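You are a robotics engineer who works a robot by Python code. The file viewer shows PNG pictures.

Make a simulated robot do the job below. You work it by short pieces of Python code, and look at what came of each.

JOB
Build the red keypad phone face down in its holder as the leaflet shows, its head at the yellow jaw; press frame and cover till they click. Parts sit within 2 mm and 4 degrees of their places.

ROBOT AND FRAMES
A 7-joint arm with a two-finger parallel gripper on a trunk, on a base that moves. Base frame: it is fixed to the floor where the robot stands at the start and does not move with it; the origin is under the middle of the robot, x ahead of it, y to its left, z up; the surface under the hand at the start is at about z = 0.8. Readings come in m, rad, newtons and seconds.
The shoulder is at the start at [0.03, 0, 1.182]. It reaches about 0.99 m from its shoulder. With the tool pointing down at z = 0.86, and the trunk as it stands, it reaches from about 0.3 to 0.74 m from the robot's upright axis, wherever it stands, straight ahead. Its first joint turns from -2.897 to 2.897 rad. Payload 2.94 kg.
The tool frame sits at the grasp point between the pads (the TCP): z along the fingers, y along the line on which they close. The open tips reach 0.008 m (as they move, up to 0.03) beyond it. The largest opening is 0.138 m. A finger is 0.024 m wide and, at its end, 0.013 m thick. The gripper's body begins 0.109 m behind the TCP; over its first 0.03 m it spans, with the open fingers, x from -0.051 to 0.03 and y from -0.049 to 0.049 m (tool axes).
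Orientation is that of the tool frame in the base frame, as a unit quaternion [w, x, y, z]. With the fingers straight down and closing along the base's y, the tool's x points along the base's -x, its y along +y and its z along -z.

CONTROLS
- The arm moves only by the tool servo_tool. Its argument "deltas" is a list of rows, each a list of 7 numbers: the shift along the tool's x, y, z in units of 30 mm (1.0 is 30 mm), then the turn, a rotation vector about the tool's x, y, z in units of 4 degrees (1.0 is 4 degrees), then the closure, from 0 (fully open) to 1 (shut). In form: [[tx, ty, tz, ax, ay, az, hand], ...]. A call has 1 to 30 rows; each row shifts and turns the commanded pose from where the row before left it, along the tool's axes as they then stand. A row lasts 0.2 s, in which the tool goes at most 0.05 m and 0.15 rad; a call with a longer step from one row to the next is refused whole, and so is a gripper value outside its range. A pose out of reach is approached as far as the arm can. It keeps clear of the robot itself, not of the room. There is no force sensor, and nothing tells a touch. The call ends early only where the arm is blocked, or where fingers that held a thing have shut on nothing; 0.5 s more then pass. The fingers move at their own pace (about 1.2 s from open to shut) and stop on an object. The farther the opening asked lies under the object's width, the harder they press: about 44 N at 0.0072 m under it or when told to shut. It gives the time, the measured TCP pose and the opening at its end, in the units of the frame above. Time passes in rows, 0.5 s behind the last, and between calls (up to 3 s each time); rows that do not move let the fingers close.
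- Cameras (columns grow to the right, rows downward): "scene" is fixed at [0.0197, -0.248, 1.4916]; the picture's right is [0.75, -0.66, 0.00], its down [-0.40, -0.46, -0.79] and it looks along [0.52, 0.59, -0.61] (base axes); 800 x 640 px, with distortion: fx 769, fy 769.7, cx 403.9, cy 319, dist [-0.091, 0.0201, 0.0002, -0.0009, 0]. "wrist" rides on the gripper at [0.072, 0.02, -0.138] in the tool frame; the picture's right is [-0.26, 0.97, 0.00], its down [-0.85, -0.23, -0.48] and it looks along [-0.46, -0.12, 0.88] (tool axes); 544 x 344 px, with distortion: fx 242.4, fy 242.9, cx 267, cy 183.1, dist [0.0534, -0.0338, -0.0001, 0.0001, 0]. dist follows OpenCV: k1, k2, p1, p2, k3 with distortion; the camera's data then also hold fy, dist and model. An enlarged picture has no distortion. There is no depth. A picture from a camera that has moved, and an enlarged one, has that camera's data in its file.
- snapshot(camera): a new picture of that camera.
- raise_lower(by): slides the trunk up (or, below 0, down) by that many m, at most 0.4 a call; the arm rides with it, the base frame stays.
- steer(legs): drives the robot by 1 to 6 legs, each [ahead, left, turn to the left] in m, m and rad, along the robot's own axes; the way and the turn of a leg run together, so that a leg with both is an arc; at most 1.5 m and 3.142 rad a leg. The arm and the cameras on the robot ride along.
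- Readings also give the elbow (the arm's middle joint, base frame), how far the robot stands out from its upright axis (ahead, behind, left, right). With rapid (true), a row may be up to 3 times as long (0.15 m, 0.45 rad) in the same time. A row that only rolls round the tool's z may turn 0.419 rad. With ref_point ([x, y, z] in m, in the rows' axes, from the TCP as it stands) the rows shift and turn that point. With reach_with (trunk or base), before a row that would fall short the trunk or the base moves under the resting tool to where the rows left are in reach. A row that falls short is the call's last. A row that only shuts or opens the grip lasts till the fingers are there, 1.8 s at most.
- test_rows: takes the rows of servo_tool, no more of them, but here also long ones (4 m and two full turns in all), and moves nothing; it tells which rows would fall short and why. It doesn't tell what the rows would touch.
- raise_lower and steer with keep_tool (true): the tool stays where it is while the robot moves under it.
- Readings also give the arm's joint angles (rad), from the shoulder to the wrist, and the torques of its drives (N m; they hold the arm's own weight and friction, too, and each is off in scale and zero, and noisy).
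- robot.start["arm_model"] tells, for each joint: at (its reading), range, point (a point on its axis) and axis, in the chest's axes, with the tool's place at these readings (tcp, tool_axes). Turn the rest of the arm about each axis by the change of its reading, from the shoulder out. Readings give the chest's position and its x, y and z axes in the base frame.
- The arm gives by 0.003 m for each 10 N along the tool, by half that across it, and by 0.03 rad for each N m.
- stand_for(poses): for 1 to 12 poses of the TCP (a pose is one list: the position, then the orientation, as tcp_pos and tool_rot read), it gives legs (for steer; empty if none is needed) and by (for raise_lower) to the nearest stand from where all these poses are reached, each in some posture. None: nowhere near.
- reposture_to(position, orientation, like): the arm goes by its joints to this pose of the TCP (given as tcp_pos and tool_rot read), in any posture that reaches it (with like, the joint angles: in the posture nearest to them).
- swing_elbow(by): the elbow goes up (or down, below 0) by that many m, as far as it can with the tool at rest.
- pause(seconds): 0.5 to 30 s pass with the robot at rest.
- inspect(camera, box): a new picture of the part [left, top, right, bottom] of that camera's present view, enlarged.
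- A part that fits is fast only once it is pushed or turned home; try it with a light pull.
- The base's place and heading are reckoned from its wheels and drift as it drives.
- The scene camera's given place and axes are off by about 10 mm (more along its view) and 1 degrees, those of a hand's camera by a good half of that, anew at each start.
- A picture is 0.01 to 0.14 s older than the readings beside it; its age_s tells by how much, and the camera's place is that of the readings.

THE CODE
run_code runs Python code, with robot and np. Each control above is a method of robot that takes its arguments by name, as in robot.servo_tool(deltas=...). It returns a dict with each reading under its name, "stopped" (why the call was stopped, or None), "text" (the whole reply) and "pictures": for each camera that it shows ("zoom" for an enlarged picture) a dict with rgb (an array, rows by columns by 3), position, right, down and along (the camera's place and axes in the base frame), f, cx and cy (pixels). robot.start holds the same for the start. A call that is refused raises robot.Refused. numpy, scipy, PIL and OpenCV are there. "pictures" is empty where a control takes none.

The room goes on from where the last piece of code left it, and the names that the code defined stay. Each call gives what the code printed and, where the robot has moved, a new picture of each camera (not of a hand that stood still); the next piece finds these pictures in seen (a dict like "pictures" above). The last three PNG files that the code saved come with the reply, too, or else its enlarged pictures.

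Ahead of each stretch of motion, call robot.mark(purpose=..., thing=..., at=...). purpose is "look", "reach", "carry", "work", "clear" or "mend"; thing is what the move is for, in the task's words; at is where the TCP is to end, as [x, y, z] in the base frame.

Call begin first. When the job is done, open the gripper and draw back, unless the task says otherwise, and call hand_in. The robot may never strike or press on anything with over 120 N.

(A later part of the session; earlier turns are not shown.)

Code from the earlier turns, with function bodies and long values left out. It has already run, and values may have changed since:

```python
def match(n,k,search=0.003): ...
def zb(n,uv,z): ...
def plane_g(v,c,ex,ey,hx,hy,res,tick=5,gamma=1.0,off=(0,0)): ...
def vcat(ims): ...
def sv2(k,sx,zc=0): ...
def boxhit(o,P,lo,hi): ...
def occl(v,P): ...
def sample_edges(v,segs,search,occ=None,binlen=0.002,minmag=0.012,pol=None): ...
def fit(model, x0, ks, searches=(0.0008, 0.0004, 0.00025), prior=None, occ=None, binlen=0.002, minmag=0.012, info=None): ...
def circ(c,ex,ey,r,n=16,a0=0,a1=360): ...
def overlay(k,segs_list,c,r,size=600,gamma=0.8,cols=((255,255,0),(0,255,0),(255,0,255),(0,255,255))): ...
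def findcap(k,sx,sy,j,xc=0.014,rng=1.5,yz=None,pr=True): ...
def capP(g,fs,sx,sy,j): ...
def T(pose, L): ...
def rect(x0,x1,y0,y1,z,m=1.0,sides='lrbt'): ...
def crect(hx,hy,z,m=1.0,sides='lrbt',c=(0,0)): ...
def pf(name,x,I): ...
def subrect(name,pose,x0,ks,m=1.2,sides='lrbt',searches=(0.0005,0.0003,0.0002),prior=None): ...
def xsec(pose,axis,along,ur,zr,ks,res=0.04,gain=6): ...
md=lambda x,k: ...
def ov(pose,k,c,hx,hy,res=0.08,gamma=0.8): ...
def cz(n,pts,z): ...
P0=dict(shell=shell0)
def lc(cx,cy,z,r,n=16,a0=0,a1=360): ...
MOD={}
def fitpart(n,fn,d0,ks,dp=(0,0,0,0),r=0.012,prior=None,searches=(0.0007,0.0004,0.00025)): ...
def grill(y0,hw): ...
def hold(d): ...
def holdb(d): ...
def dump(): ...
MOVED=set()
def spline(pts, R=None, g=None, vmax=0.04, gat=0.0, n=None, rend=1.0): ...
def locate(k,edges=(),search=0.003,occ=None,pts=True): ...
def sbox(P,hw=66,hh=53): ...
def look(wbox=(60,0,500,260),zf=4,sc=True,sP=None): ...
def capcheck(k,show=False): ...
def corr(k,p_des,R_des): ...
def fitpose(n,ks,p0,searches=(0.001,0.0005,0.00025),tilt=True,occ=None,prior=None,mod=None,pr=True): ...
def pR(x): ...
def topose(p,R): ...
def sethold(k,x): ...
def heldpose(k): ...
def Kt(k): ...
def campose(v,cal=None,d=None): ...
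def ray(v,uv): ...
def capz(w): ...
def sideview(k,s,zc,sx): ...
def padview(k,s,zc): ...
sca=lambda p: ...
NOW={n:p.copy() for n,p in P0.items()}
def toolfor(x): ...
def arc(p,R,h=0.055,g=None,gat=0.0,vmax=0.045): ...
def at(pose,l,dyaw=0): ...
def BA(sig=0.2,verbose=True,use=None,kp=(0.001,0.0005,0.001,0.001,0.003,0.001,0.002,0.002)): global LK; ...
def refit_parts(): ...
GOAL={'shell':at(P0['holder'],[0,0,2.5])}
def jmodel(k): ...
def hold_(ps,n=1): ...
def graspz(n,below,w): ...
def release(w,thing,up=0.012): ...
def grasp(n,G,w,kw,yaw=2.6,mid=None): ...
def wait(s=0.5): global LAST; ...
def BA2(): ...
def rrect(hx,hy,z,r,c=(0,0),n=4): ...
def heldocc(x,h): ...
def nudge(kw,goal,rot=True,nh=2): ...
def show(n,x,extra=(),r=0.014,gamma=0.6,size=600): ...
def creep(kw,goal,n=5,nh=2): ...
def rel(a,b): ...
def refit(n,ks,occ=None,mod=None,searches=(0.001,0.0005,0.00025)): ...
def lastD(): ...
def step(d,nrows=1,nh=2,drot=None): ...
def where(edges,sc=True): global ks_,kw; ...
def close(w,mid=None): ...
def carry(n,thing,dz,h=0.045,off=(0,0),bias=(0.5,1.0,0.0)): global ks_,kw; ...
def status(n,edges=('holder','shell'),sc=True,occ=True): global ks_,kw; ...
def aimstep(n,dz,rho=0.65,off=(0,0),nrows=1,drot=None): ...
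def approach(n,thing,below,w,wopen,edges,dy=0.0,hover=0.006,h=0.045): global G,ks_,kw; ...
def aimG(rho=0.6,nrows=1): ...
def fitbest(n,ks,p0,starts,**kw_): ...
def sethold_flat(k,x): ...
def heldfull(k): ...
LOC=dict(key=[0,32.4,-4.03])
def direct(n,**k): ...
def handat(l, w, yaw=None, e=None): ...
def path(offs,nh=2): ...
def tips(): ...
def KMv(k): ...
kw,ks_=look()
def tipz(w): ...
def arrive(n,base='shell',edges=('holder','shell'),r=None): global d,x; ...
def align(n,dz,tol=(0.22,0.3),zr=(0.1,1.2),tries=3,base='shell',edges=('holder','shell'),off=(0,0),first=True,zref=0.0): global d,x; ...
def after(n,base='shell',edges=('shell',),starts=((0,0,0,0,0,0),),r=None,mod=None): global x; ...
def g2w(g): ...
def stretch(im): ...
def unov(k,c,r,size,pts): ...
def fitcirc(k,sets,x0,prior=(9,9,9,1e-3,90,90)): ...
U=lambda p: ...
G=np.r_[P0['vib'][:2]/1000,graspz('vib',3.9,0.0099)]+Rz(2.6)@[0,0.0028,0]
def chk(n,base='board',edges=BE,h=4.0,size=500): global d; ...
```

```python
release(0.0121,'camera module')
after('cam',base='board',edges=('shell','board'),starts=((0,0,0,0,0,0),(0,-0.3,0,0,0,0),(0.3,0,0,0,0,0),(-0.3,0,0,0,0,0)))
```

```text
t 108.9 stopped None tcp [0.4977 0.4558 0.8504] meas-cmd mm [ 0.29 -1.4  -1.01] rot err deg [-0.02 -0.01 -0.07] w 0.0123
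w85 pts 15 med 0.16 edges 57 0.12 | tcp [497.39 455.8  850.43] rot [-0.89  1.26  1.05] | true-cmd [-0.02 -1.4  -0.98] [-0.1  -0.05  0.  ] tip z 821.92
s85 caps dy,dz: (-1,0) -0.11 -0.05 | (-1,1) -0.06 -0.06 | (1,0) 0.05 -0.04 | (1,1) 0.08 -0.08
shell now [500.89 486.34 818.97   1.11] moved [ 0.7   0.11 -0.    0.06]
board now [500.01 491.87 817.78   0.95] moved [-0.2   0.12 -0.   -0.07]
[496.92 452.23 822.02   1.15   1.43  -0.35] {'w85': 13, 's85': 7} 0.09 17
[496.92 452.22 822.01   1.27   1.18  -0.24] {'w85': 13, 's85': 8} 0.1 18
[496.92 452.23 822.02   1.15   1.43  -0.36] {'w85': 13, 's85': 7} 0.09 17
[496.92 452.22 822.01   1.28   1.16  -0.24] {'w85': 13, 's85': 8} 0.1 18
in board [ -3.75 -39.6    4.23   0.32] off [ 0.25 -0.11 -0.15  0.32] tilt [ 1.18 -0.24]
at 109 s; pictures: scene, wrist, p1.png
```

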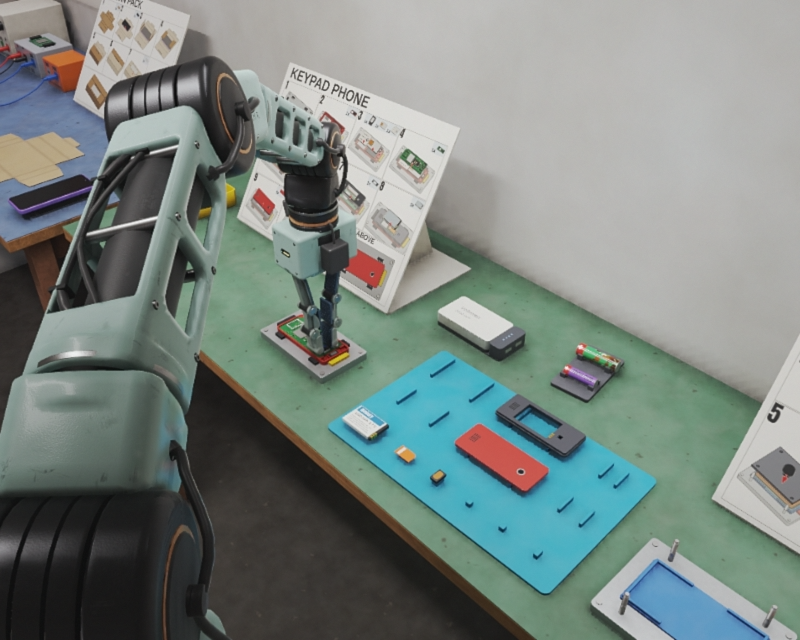

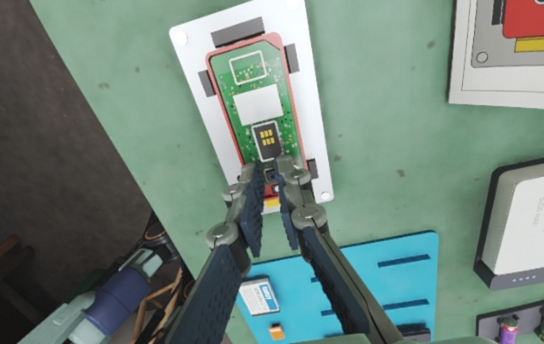

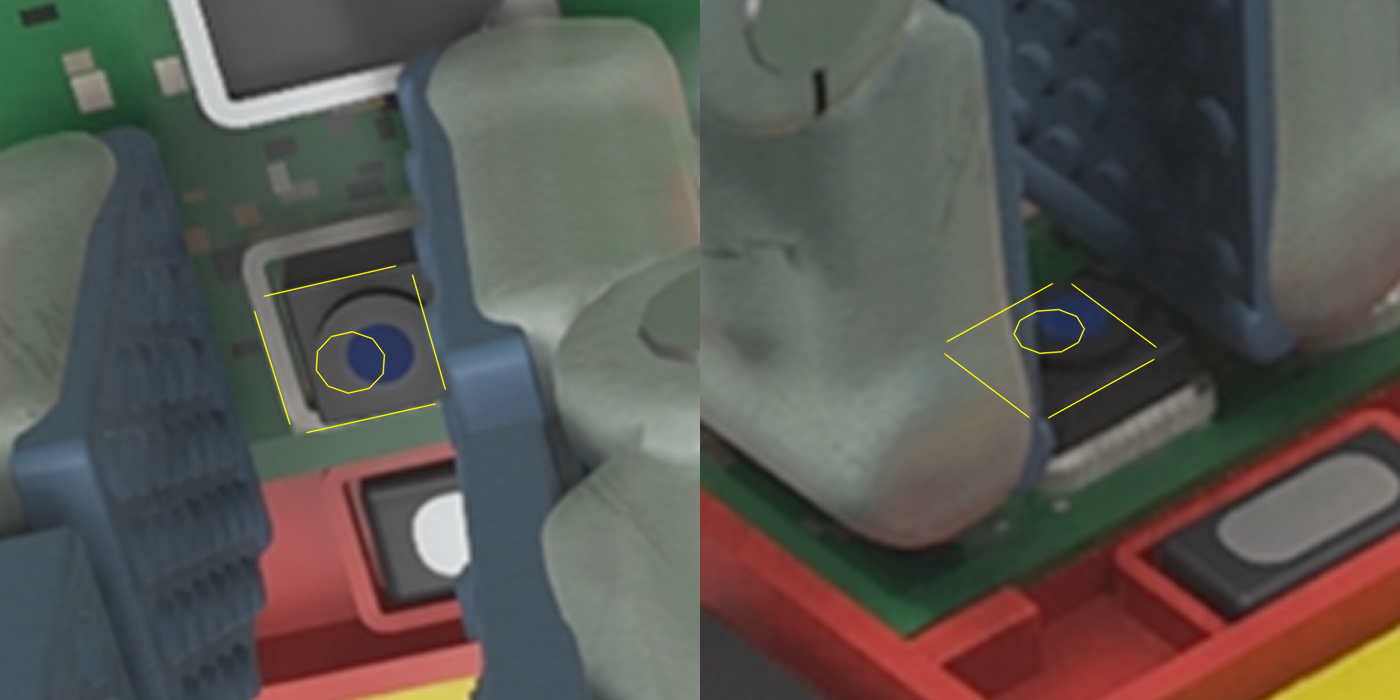

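```python
xb=fitbest('board',[kw,ks_],np.array([500.2,491.76,817.78,1.03]),[(dx,0,0,da,0,0) for dx in (0.6,1.0,1.4) for da in (0,0.4)],mod=MOD['board']); NOW['board']=xb[:4].copy()
print('board in shell',rel(xb,NOW['shell']),xb[4:].round(2))
NOW['board'][2]=817.78
after('cam',base='board',edges=('shell','board'),starts=((0,0,0,0,0,0),(0.3,0,0,0,0,0),(0.6,0,0.8,0,0,-10)))
```

```text
[501.25 491.9  817.65   1.11   0.     0.2 ] {'w85': 287, 's85': 172} 0.09 449
[501.25 491.9  817.65   1.11   0.     0.2 ] {'w85': 287, 's85': 172} 0.09 449
[501.25 491.9  817.65   1.11   0.     0.2 ] {'w85': 287, 's85': 172} 0.09 449
[501.25 491.9  817.65   1.11   0.     0.2 ] {'w85': 287, 's85': 172} 0.09 449
[501.25 491.9  817.65   1.11   0.     0.2 ] {'w85': 287, 's85': 172} 0.09 449
[501.25 491.9  817.65   1.11   0.01   0.2 ] {'w85': 287, 's85': 173} 0.09 449
board in shell [ 0.48  5.55 -1.31  0.  ] [0.  0.2]
w85 pts 15 med 0.13 edges 57 0.12 | tcp [497.39 455.8  850.43] rot [-0.89  1.26  1.05] | true-cmd [-0.01 -1.4  -0.98] [-0.1  -0.05  0.01] tip z 821.92
s85 caps dy,dz: (-1,0) -0.11 -0.05 | (-1,1) -0.06 -0.06 | (1,0) 0.03 -0.04 | (1,1) 0.08 -0.07
shell now [500.89 486.34 818.97   1.1 ] moved [-0.  0. -0. -0.]
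board now [501.26 491.9  817.78   1.11] moved [ 0. -0. -0.  0.]
[498.52 452.32 822.01   1.44   1.84   1.01] {'w85': 15, 's85': 8} 0.11 22
[498.03 452.37 822.02   1.31   2.8    3.68] {'w85': 16, 's85': 10} 0.21 20
[498.76 452.37 822.33   1.09   0.5   -6.49] {'w85': 15, 's85': 6} 0.18 17
in board [ -3.5  -39.52   4.23   0.33] off [ 0.5  -0.03 -0.15  0.33] tilt [1.84 1.01]
at 109 s; pictures: p1.png
```

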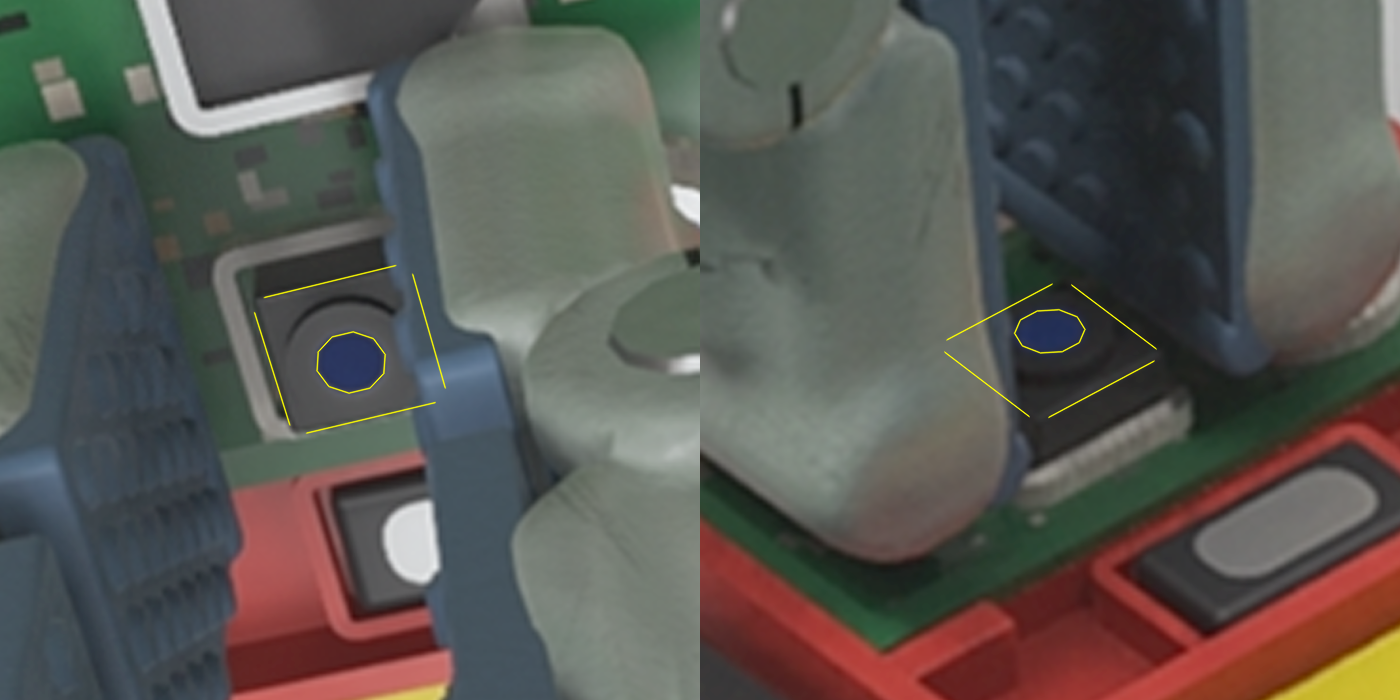

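```python
approach('spk','speaker',3.6,0.018,0.027,['spk','sim','cover'],dy=-4.5,hover=0.0,h=0.04)
```

```text
t 111.6 stopped None tcp [0.4542 0.1669 0.8405] meas-cmd mm [ 0.1  -2.57 -1.46] rot err deg [-0.17  0.26  0.04] w 0.0279
w86 pts 4 med 0.18 edges 152 0.13 | tcp [454.75 168.04 840.79] rot [-0.16  0.19  2.49] | true-cmd [ 0.65 -1.44 -1.17] [-0.16  0.29 -0.06] tip z 811.05
w86 caps dy,dz: (-1,0) 0.16 -0.01 | (-1,1) 0.16 -0.01 | (1,0) -0.18 -0.05 | (1,1) -0.17 0.01
s86 caps dy,dz: (-1,0) 0.12 -0.14 | (-1,1) 0.08 -0.16 | (1,0) -0.25 -0.17 | (1,1) -0.32 -0.20
off grasp [ 0.65 -1.44 -0.77]
at 112 s; pictures: scene, wrist, p1.png
```

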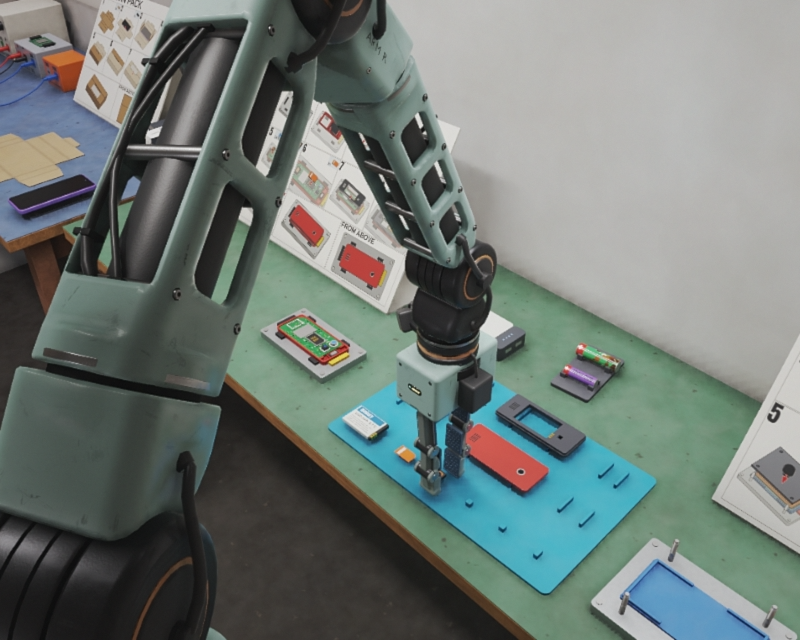

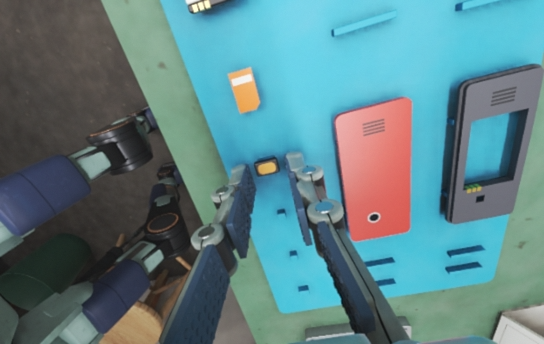

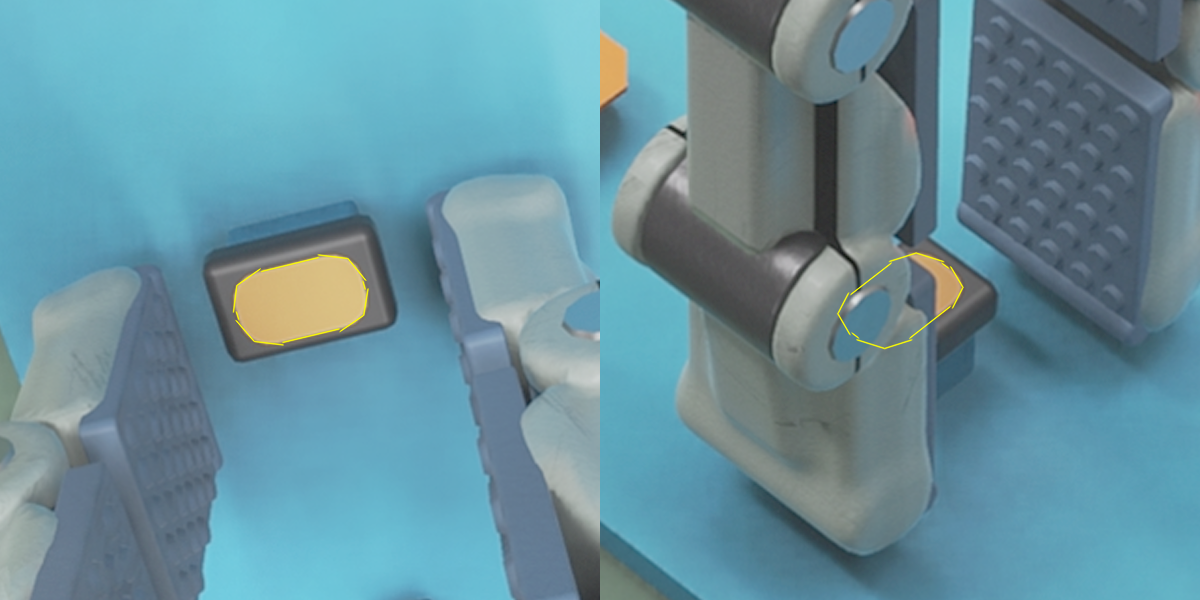

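```python
close(0.0152,mid=0.022); MOVED.add('spk')
p,R=where(['sim','cover'])
x=fitpose('spk',[kw,ks_],P0['spk']+[0.55,0,0.05,0],(0.0005,0.0003,0.0002))
show('spk',x,r=0.016,size=700)
```

```text
t 112.7 stopped None tcp [0.4544 0.167  0.8406] meas-cmd mm [ 0.3  -2.47 -1.36] rot err deg [-0.17  0.26  0.04] w 0.0182
w87 pts 4 med 0.16 edges 136 0.12 | tcp [454.88 168.14 840.82] rot [-0.16  0.18  2.5 ] | true-cmd [ 0.78 -1.33 -1.13] [-0.16  0.27 -0.05] tip z 811.73
s87 caps dy,dz: (-1,0) 0.17 -0.14 | (-1,1) 0.17 -0.20 | (1,0) -0.35 -0.21 | (1,1) -0.47 -0.29
spk [454.46 173.85 815.84   2.43  -0.02  -0.56] sd [0.08 0.33 0.73 0.92 0.82 1.35] {'w87': 26} med 0.25 inl 1.0
at 113 s; pictures: scene, wrist, p1.png
```

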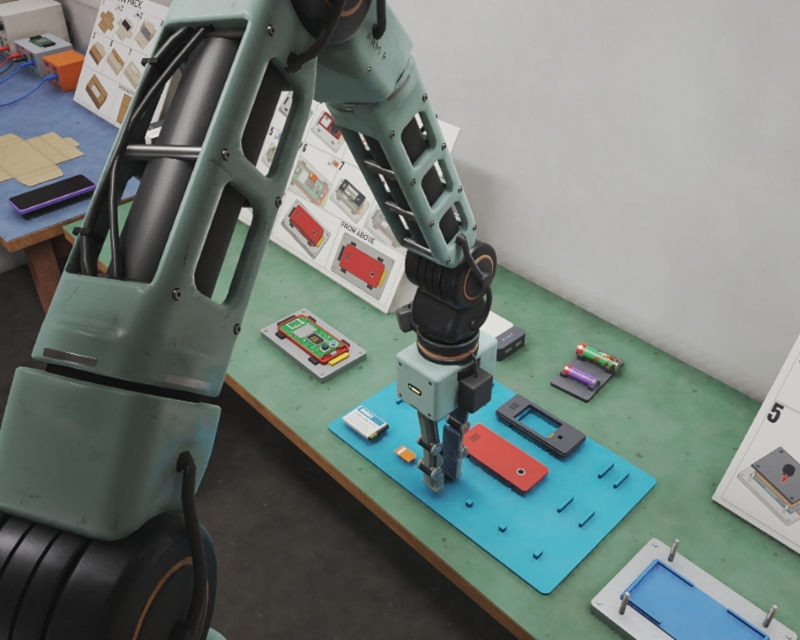

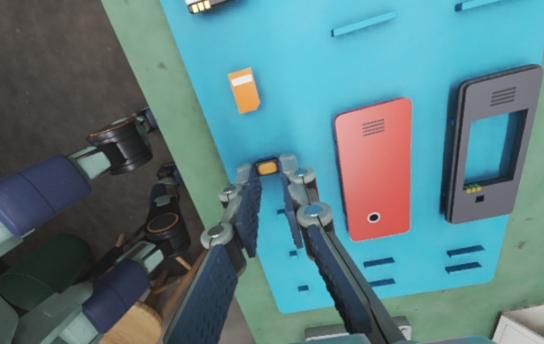

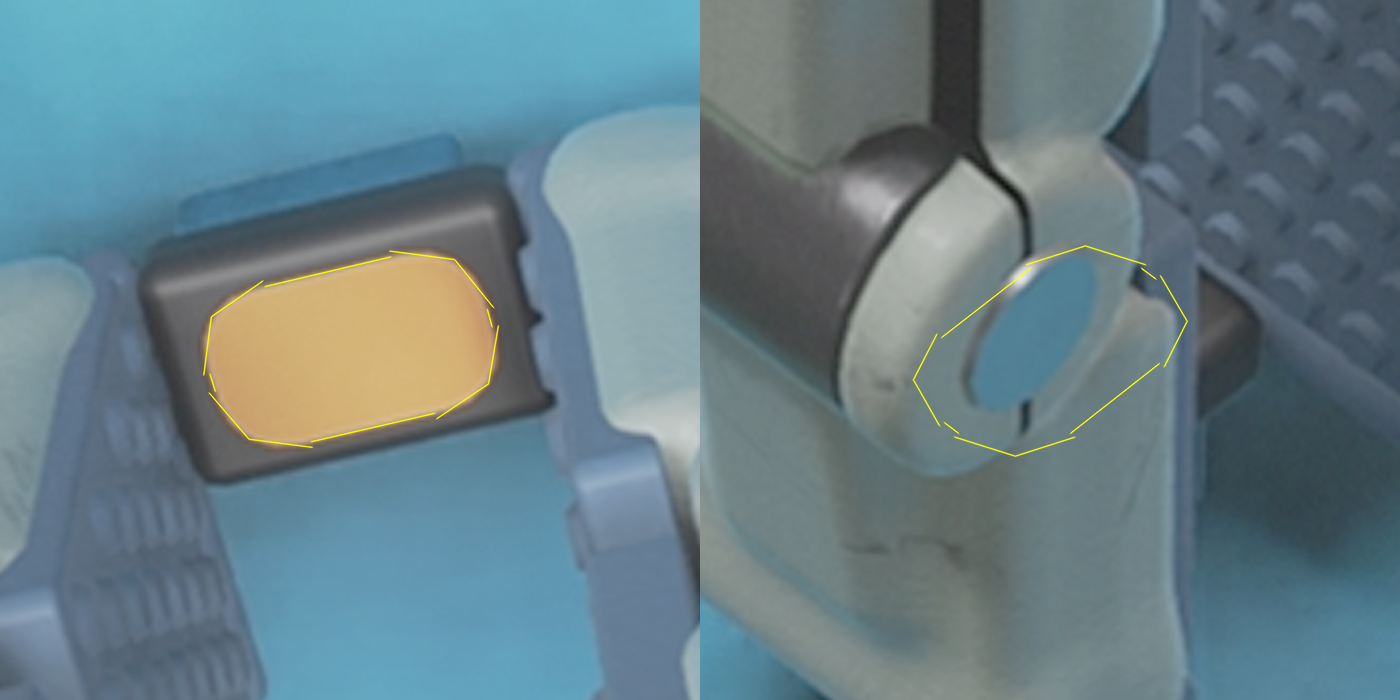

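```python
x=fitpose('spk',[kw],np.r_[454.46,173.97,816.1,2.5],(0.0005,0.0003,0.0002),prior=[3,3,0.05,0.1,0.2,0.2]); x[4:]=0; sethold_flat(kw,x)
GOAL['spk']=at(NOW['board'],LOC['spk']); pt=toolfor(GOAL['spk'])[0]; print(GOAL['spk'],np.hypot(pt[0]-0.03,pt[1]))
carry('spk','speaker',2.9,h=0.035,bias=(0.0,-0.5,-0.6))
d=chk('spk',h=5.0,size=700)
```

```text
spk [454.49 173.97 816.1    2.49   0.02  -0.05] sd [0.02 0.03 0.05 0.1  0.19 0.19] {'w87': 26} med 0.14 inl 1.0
in hand: offset (x,y,z like base) mm [ -0.06   5.91 -24.71] top above tips 4.38 rot [ 0.16 -0.18 -0.01]
[500.542  528.8719 822.859    1.1092] 0.7036100592900515
t 115.8 stopped None tcp [0.5014 0.5229 0.85  ] meas-cmd mm [ 0.69 -0.57 -1.07] rot err deg [ 0.08 -0.24  0.26] w 0.0182
tau [0.09, -26.99, -1.76, -8.11, -0.1, -0.13, -0.15]
w88 pts 10 med 0.18 edges 31 0.21 | tcp [500.96 522.45 850.49] rot [ 0.   -0.27  1.49] | true-cmd [ 0.25 -1.01 -0.58] [ 0.01 -0.27  0.37] tip z 821.4
s88 caps dy,dz: (-1,0) 0.24 -0.20 | (-1,1) 0.29 -0.20 | (1,0) -0.26 -0.16 | (1,1) -0.33 -0.17
w88 pts 10 med 0.15 edges 31 0.24 | tcp [500.96 522.45 850.5 ] rot [ 0.01 -0.27  1.49] | true-cmd [ 0.25 -1.02 -0.57] [ 0.01 -0.27  0.37] tip z 821.4
s88 caps dy,dz: (-1,0) 0.24 -0.19 | (-1,1) 0.29 -0.20 | (1,0) -0.27 -0.16 | (1,1) -0.35 -0.18
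>>> off goal [ 0.33 -0.52  2.93  0.37] tilt [ 0.   -0.27]
shell now [500.92 486.34 818.97   1.11] moved [ 0.04 -0.01  0.    0.  ]
board now [501.29 491.88 817.78   1.09] moved [ 0.03 -0.01  0.   -0.02]
spk [500.87 528.47 825.96   1.39   0.16  -0.76] sd [0.02 0.04 0.09 0.65 0.58 0.9 ] {'w88': 26, 's88': 7} med 0.14 inl 1.0
>>> direct off goal [ 0.28 -0.39  3.1   0.3 ]
tips in shell [ 0.88 36.11  2.44]
=== bottom off [ 0.3  -0.51  2.93  0.39]
at 116 s; pictures: scene, wrist, p1.png
```

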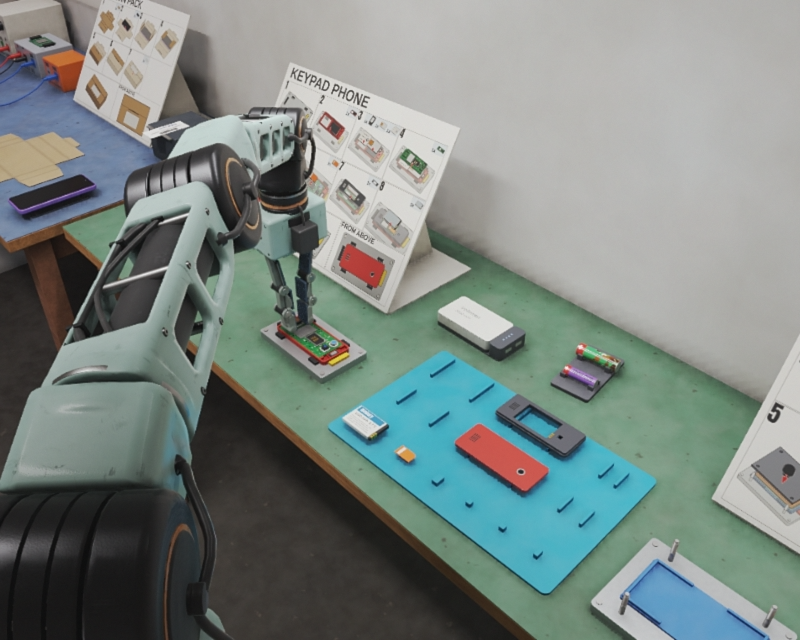

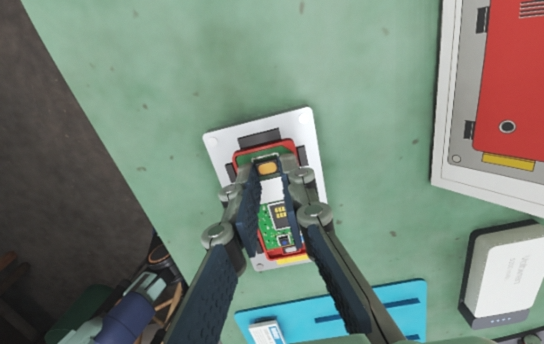

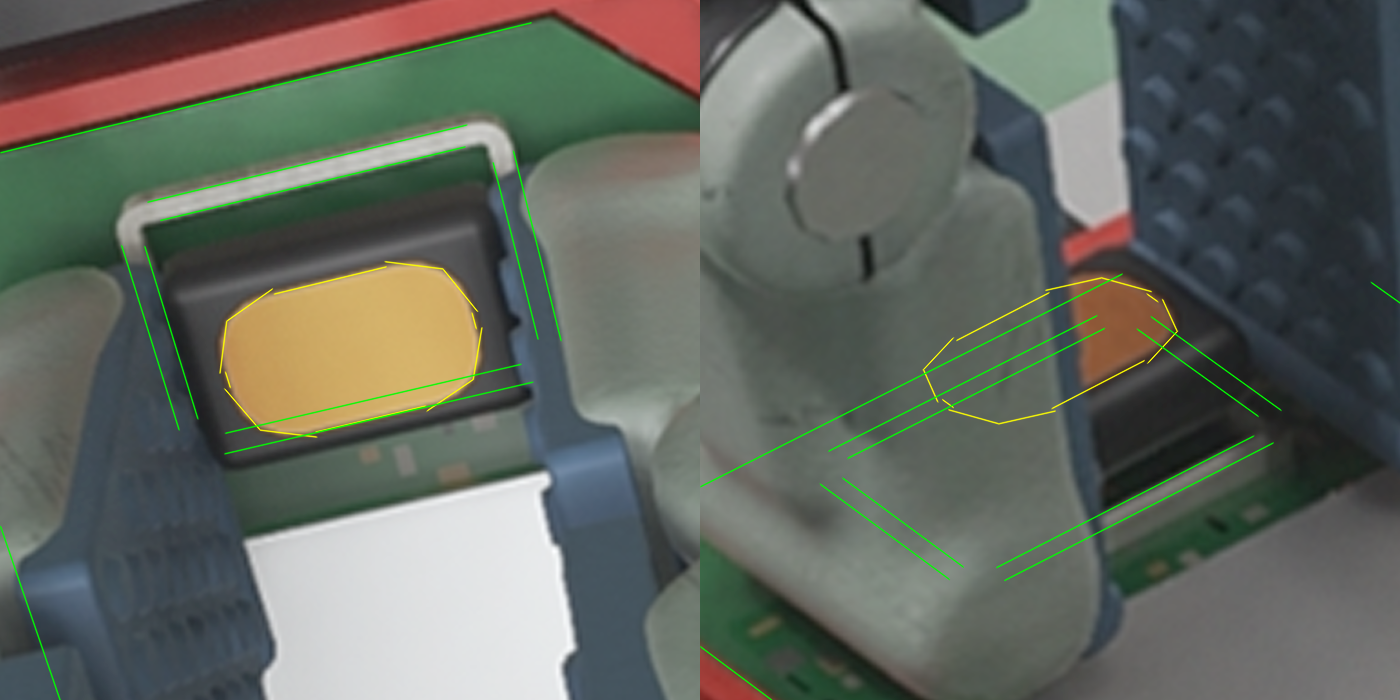

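```python
step([-0.25,0.35,-1.05],1,nh=2); d=chk('spk',h=5.0)
```

```text
step [-0.25  0.35 -1.05] [0. 0. 0.]
t 116.5 stopped None tcp [0.5008 0.5234 0.85  ] meas-cmd mm [ 0.34 -0.42 -0.02] rot err deg [ 0.08 -0.24  0.34] w 0.0182
tau [-0.14, -26.61, -2.09, -8.13, -0.16, -0.06, -0.13]
w89 pts 10 med 0.21 edges 32 0.19 | tcp [500.25 523.03 849.27] rot [ 0.01 -0.25  1.51] | true-cmd [-0.21 -0.79 -0.75] [ 0.01 -0.25  0.39] tip z 820.18
s89 caps dy,dz: (-1,0) 0.35 -0.20 | (-1,1) 0.39 -0.15 | (1,0) -0.17 -0.19 | (1,1) -0.24 -0.17
>>> off goal [-0.44  0.08  1.7   0.41] tilt [ 0.01 -0.25]
shell now [500.93 486.34 818.97   1.1 ] moved [ 0.01  0.01  0.   -0.01]
board now [501.29 491.89 817.78   1.1 ] moved [0.   0.   0.   0.01]
spk [500.17 529.07 824.77   1.46   0.28  -1.03] sd [0.02 0.04 0.08 0.66 0.57 0.91] {'w89': 26, 's89': 7} med 0.19 inl 1.0
>>> direct off goal [-0.41  0.21  1.91  0.36]
tips in shell [ 0.15 36.7   1.21]
=== bottom off [-0.41  0.09  1.7   0.4 ]
at 117 s; pictures: scene, wrist, p1.png
```

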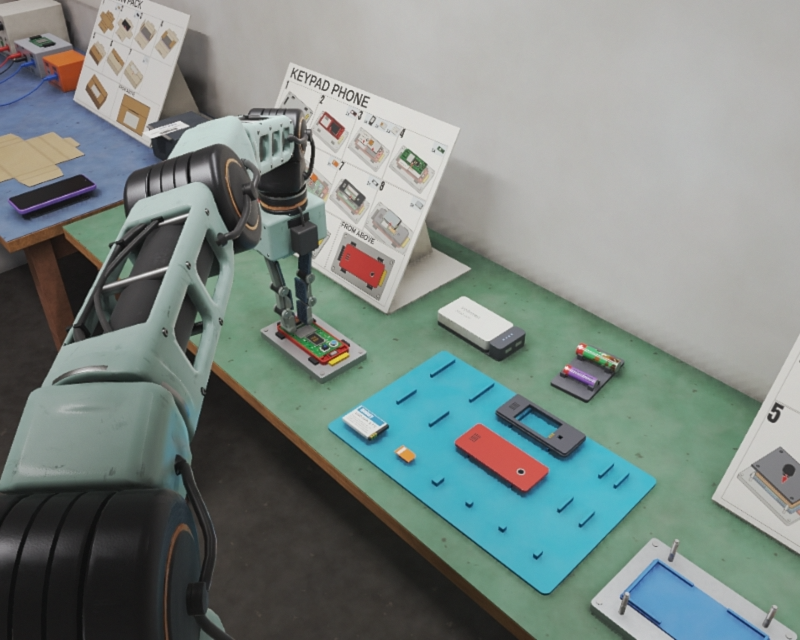

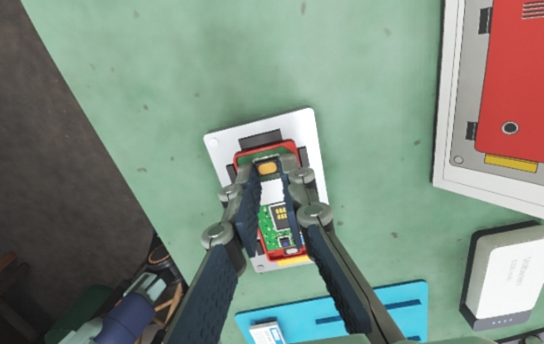

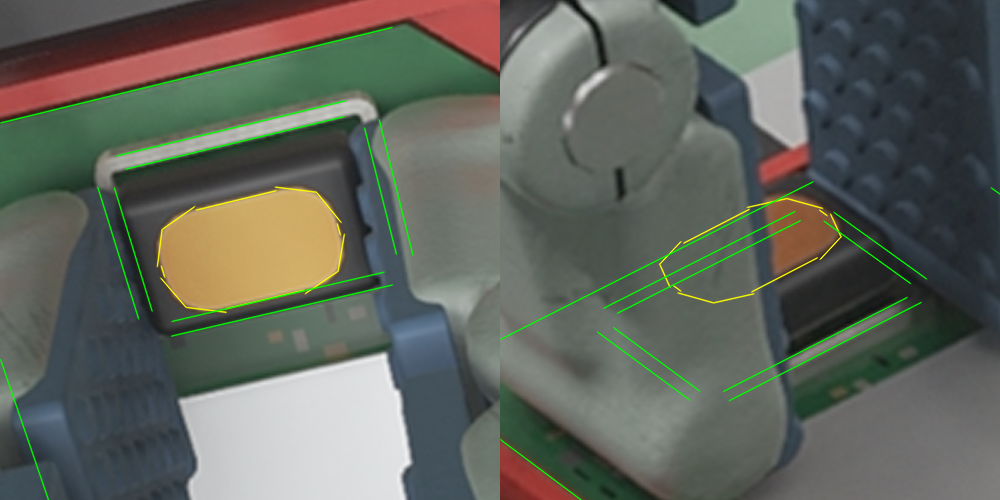

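```python
release(0.0205,'speaker')
after('spk',base='board',edges=('shell','board'),starts=((0,0,0,0,0,0),(-0.4,0,0,0,0,0),(0.0,0.1,0.85,0,0,5.3)))
```

```text
t 117.1 stopped None tcp [0.5008 0.5234 0.85  ] meas-cmd mm [ 0.34 -0.42 -0.02] rot err deg [-0.08 -0.24 -0.15] w 0.0205
w90 pts 10 med 0.23 edges 33 0.15 | tcp [500.29 523.08 849.34] rot [ 0.01 -0.24  1.  ] | true-cmd [-0.17 -0.74 -0.68] [ 0.01 -0.24 -0.12] tip z 820.06
s90 caps dy,dz: (-1,0) 0.00 -0.07 | (-1,1) 0.05 -0.05 | (1,0) 0.16 -0.08 | (1,1) 0.13 -0.02
shell now [500.93 486.35 818.97   1.09] moved [ 0.    0.01  0.   -0.01]
board now [501.28 491.9  817.78   1.09] moved [-0.01  0.01  0.   -0.01]
[500.3  529.05 822.87   0.52   0.07   0.17] {'w90': 26, 's90': 9} 0.19 35
[500.3  529.05 822.87   0.52   0.07   0.16] {'w90': 26, 's90': 9} 0.19 35
[500.31 529.07 822.91   0.22   0.21   0.76] {'w90': 26, 's90': 9} 0.18 35
in board [-0.27 37.17  5.09 -0.57] off [-0.27  0.19  0.01 -0.57] tilt [0.07 0.17]
at 117 s; pictures: scene, wrist, p1.png
```

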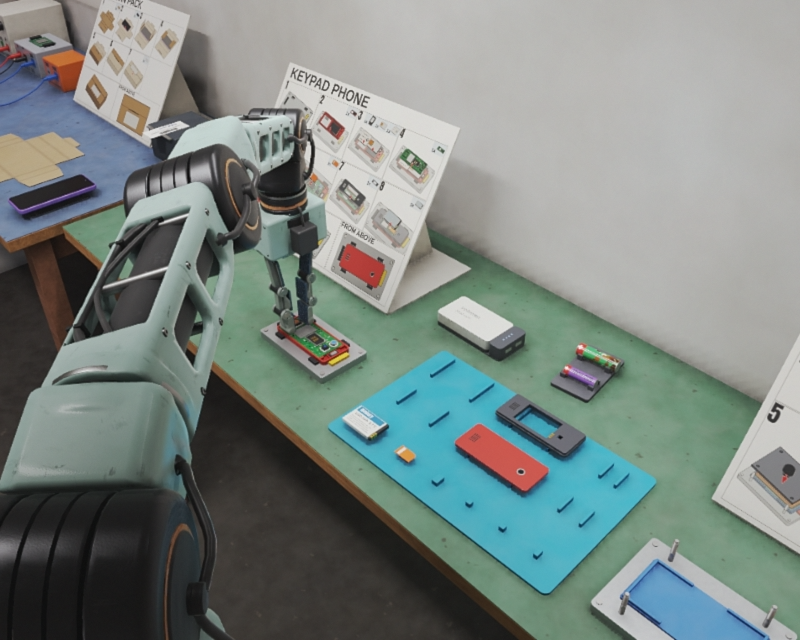

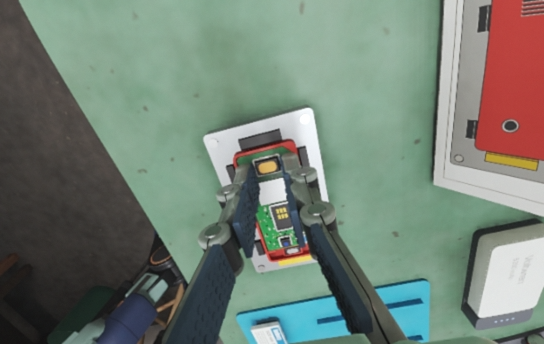

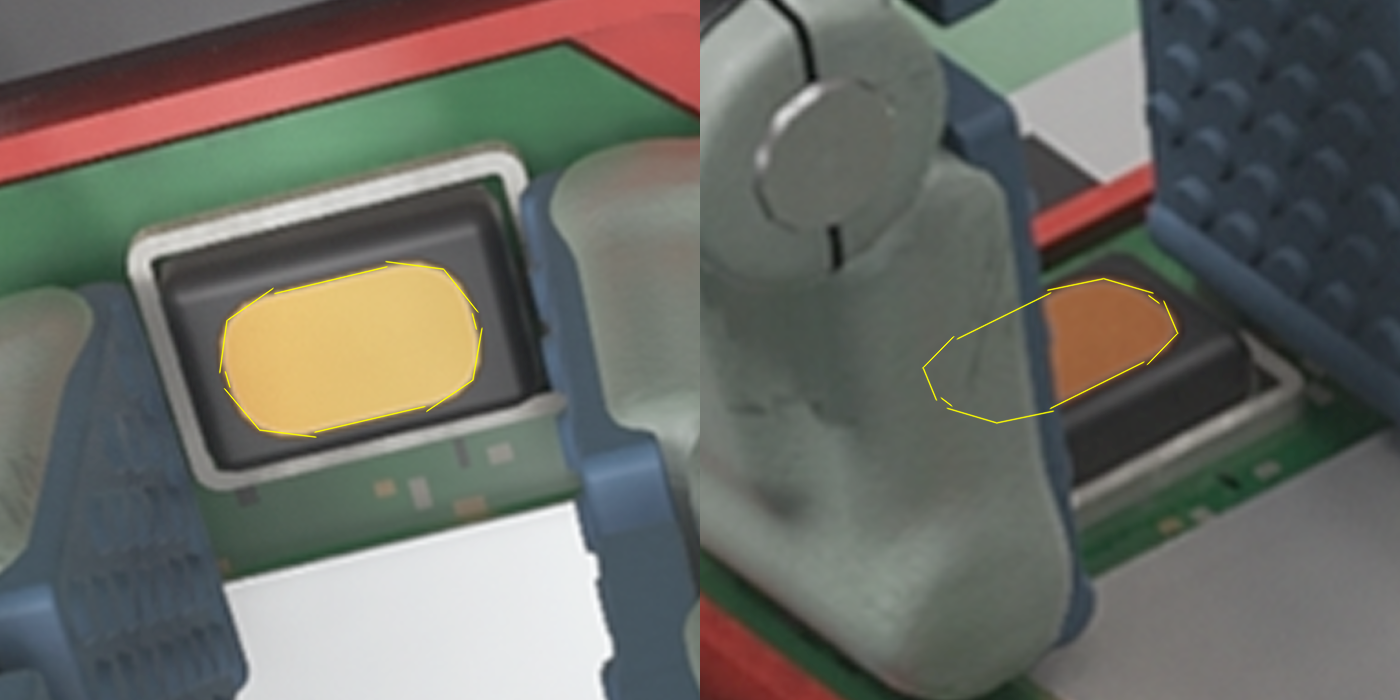

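```python
EM=np.array([0.1,-0.6,-0.6])
approach('sim','SIM card',3.0,0.015,0.024,['sim','batt','cover'],dy=0.0,hover=0.0,h=0.035)
```

```text
t 119.8 stopped None tcp [0.4495 0.2294 0.8367] meas-cmd mm [-1.84 -0.11 -1.47] rot err deg [ 0.08  0.34 -0.12] w 0.0238
w91 pts 6 med 0.14 edges 158 0.14 | tcp [450.01 229.62 836.08] rot [0.11 0.21 2.54] | true-cmd [-1.33  0.11 -2.1 ] [ 0.11  0.31 -0.01] tip z 806.57
w91 caps dy,dz: (-1,0) 0.09 -0.01 | (-1,1) 0.08 -0.01 | (1,0) -0.10 -0.04 | (1,1) -0.09 0.00
s91 caps dy,dz: (-1,0) 0.31 -0.32 | (-1,1) 0.34 -0.31 | (1,0) 0.12 -0.28 | (1,1) 0.08 -0.27
off grasp [-1.43  0.71 -1.5 ]
at 120 s; pictures: scene, wrist, p1.png
```

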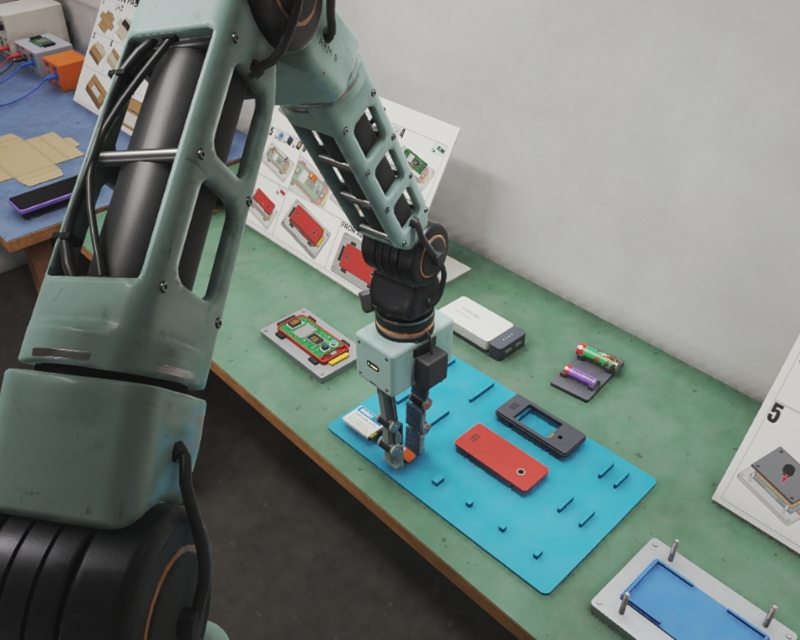

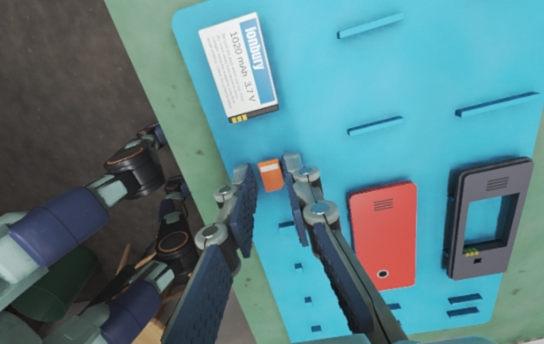

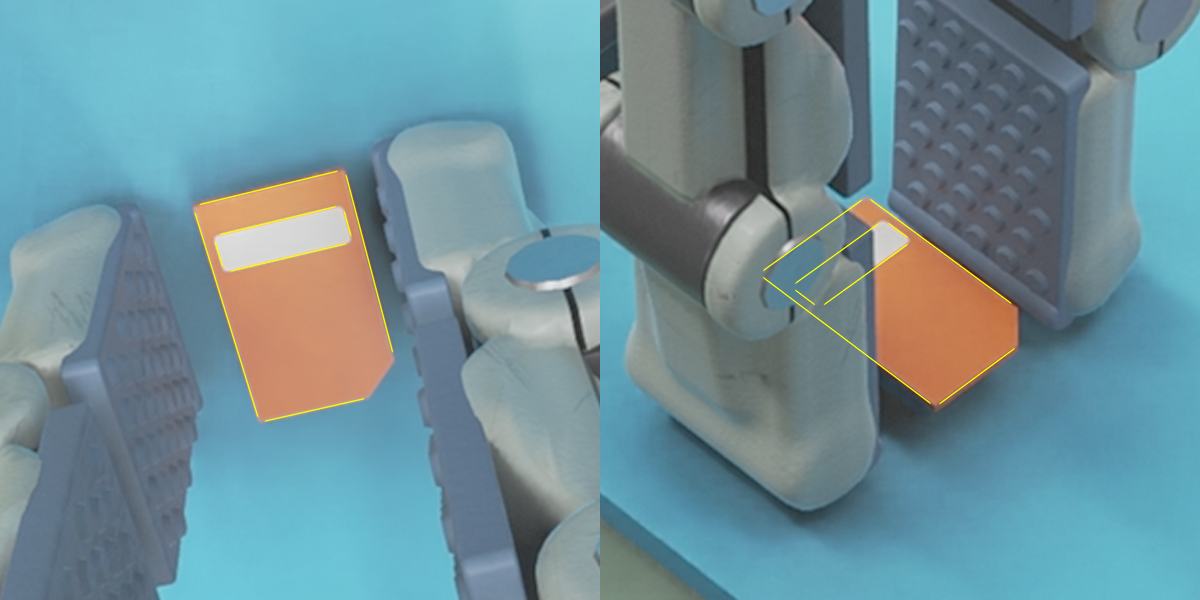

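```python
step([1.1,-0.5,1.15],1,nh=2)
p,R=where(['sim','batt','cover']); print('off grasp',((p-G)*1000).round(2)); show('sim',NOW['sim'],r=0.025,size=400)
```

```text
step [ 1.1  -0.5   1.15] [0. 0. 0.]
t 120.5 stopped None tcp [0.4511 0.2283 0.8378] meas-cmd mm [-1.34 -0.71 -1.52] rot err deg [ 0.08  0.34 -0.12] w 0.0238
tau [-0.33, -18.68, -2.32, -5.24, -0.14, -0.01, -0.08]
w92 pts 6 med 0.13 edges 160 0.14 | tcp [451.69 228.37 838.17] rot [0.07 0.19 2.54] | true-cmd [-0.75 -0.65 -1.16] [ 0.07  0.29 -0.01] tip z 808.66
s92 caps dy,dz: (-1,0) 0.07 -0.07 | (-1,1) 0.13 -0.10 | (1,0) -0.07 -0.10 | (1,1) -0.10 -0.07
off grasp [ 0.25 -0.55  0.59]
at 121 s; pictures: scene, wrist, p1.png
```

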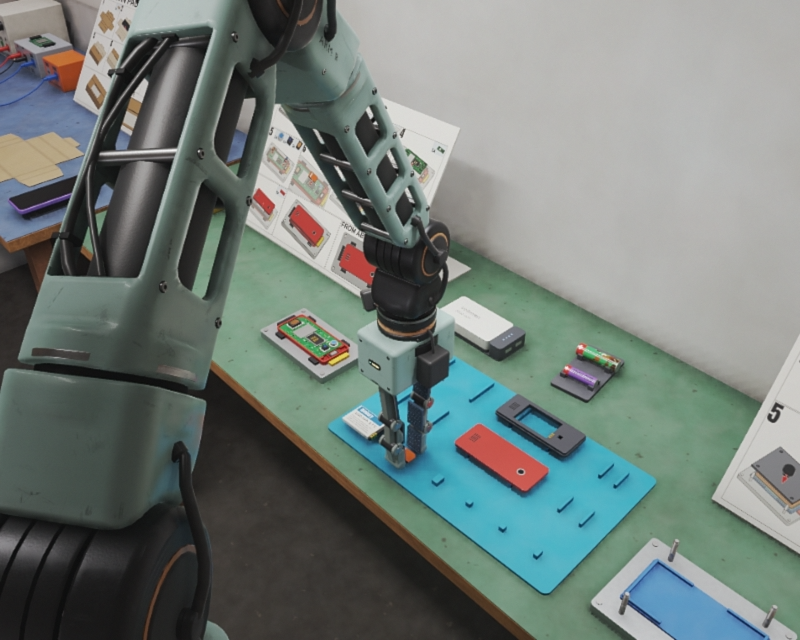

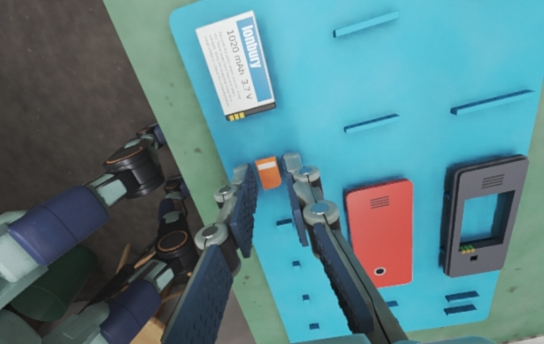

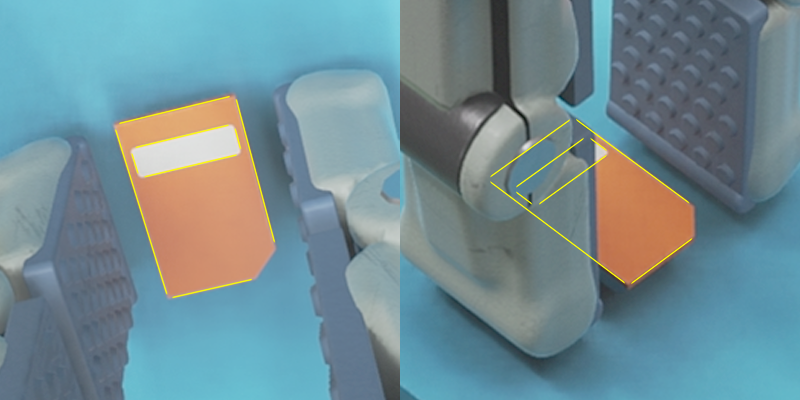

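```python
step([-0.35,0.9,-0.9],1,nh=2)
p,R=where(['sim','batt','cover']); d=(p-G)*1000; print('off grasp',d.round(2)); show('sim',NOW['sim'],r=0.025,size=400)
```

```text
step [-0.35  0.9  -0.9 ] [0. 0. 0.]
t 121.2 stopped None tcp [0.451  0.2305 0.8361] meas-cmd mm [-1.09  0.59 -2.32] rot err deg [ 0.08  0.34 -0.12] w 0.0238
tau [-0.46, -19.61, -2.4, -4.92, -0.12, -0.11, -0.07]
w93 pts 6 med 0.13 edges 160 0.14 | tcp [450.92 230.37 836.91] rot [0.09 0.18 2.54] | true-cmd [-1.17  0.45 -1.52] [ 0.09  0.28 -0.01] tip z 807.4
s93 caps dy,dz: (-1,0) 0.62 0.10 | (-1,1) 0.67 0.07 | (1,0) 0.43 0.18 | (1,1) 0.43 0.14
off grasp [-0.52  1.45 -0.67]
at 121 s; pictures: scene, wrist, p1.png
```

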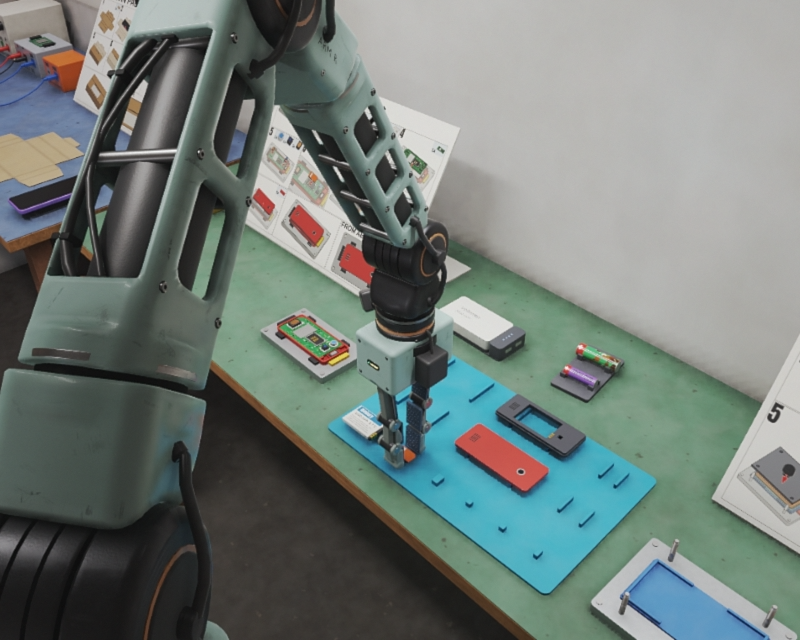

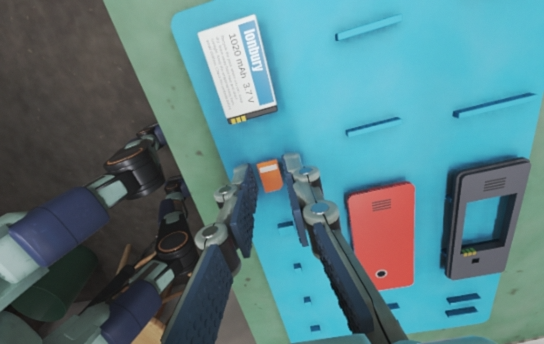

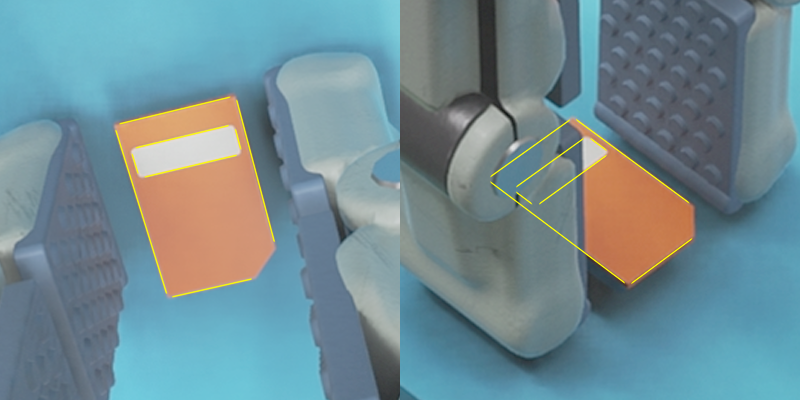

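```python
close(0.0128,mid=0.018); MOVED.add('sim')
p,R=where(['batt','cover'])
x=fitbest('sim',[kw,ks_],P0['sim'],[(-0.45,0,0,0,0,0),(-0.8,0,0,0,0,0),(0,0,0,0,0,0)])
show('sim',x,r=0.02,size=700); sethold_flat(kw,x)
```

```text
t 122.2 stopped None tcp [0.451  0.2306 0.8361] meas-cmd mm [-1.09  0.69 -2.32] rot err deg [ 0.08  0.34 -0.12] w 0.0154
w94 pts 6 med 0.12 edges 112 0.15 | tcp [450.86 230.55 836.99] rot [0.09 0.19 2.52] | true-cmd [-1.22  0.64 -1.43] [ 0.09  0.29 -0.03] tip z 808.15
s94 caps dy,dz: (-1,0) 0.35 -0.23 | (-1,1) 0.37 -0.24 | (1,0) -0.46 -0.18 | (1,1) -0.49 -0.22
[450.81 228.73 811.68   2.85  -0.33  -0.  ] {'w94': 30, 's94': 7} 0.07 36
[450.81 228.73 811.68   2.85  -0.33  -0.01] {'w94': 30, 's94': 7} 0.07 36
[450.81 228.73 811.68   2.85  -0.33  -0.  ] {'w94': 30, 's94': 7} 0.08 36
in hand: offset (x,y,z like base) mm [ -0.05  -1.85 -25.31] top above tips 3.54 rot [-0.42 -0.19  0.33]
at 122 s; pictures: scene, wrist, p1.png
```

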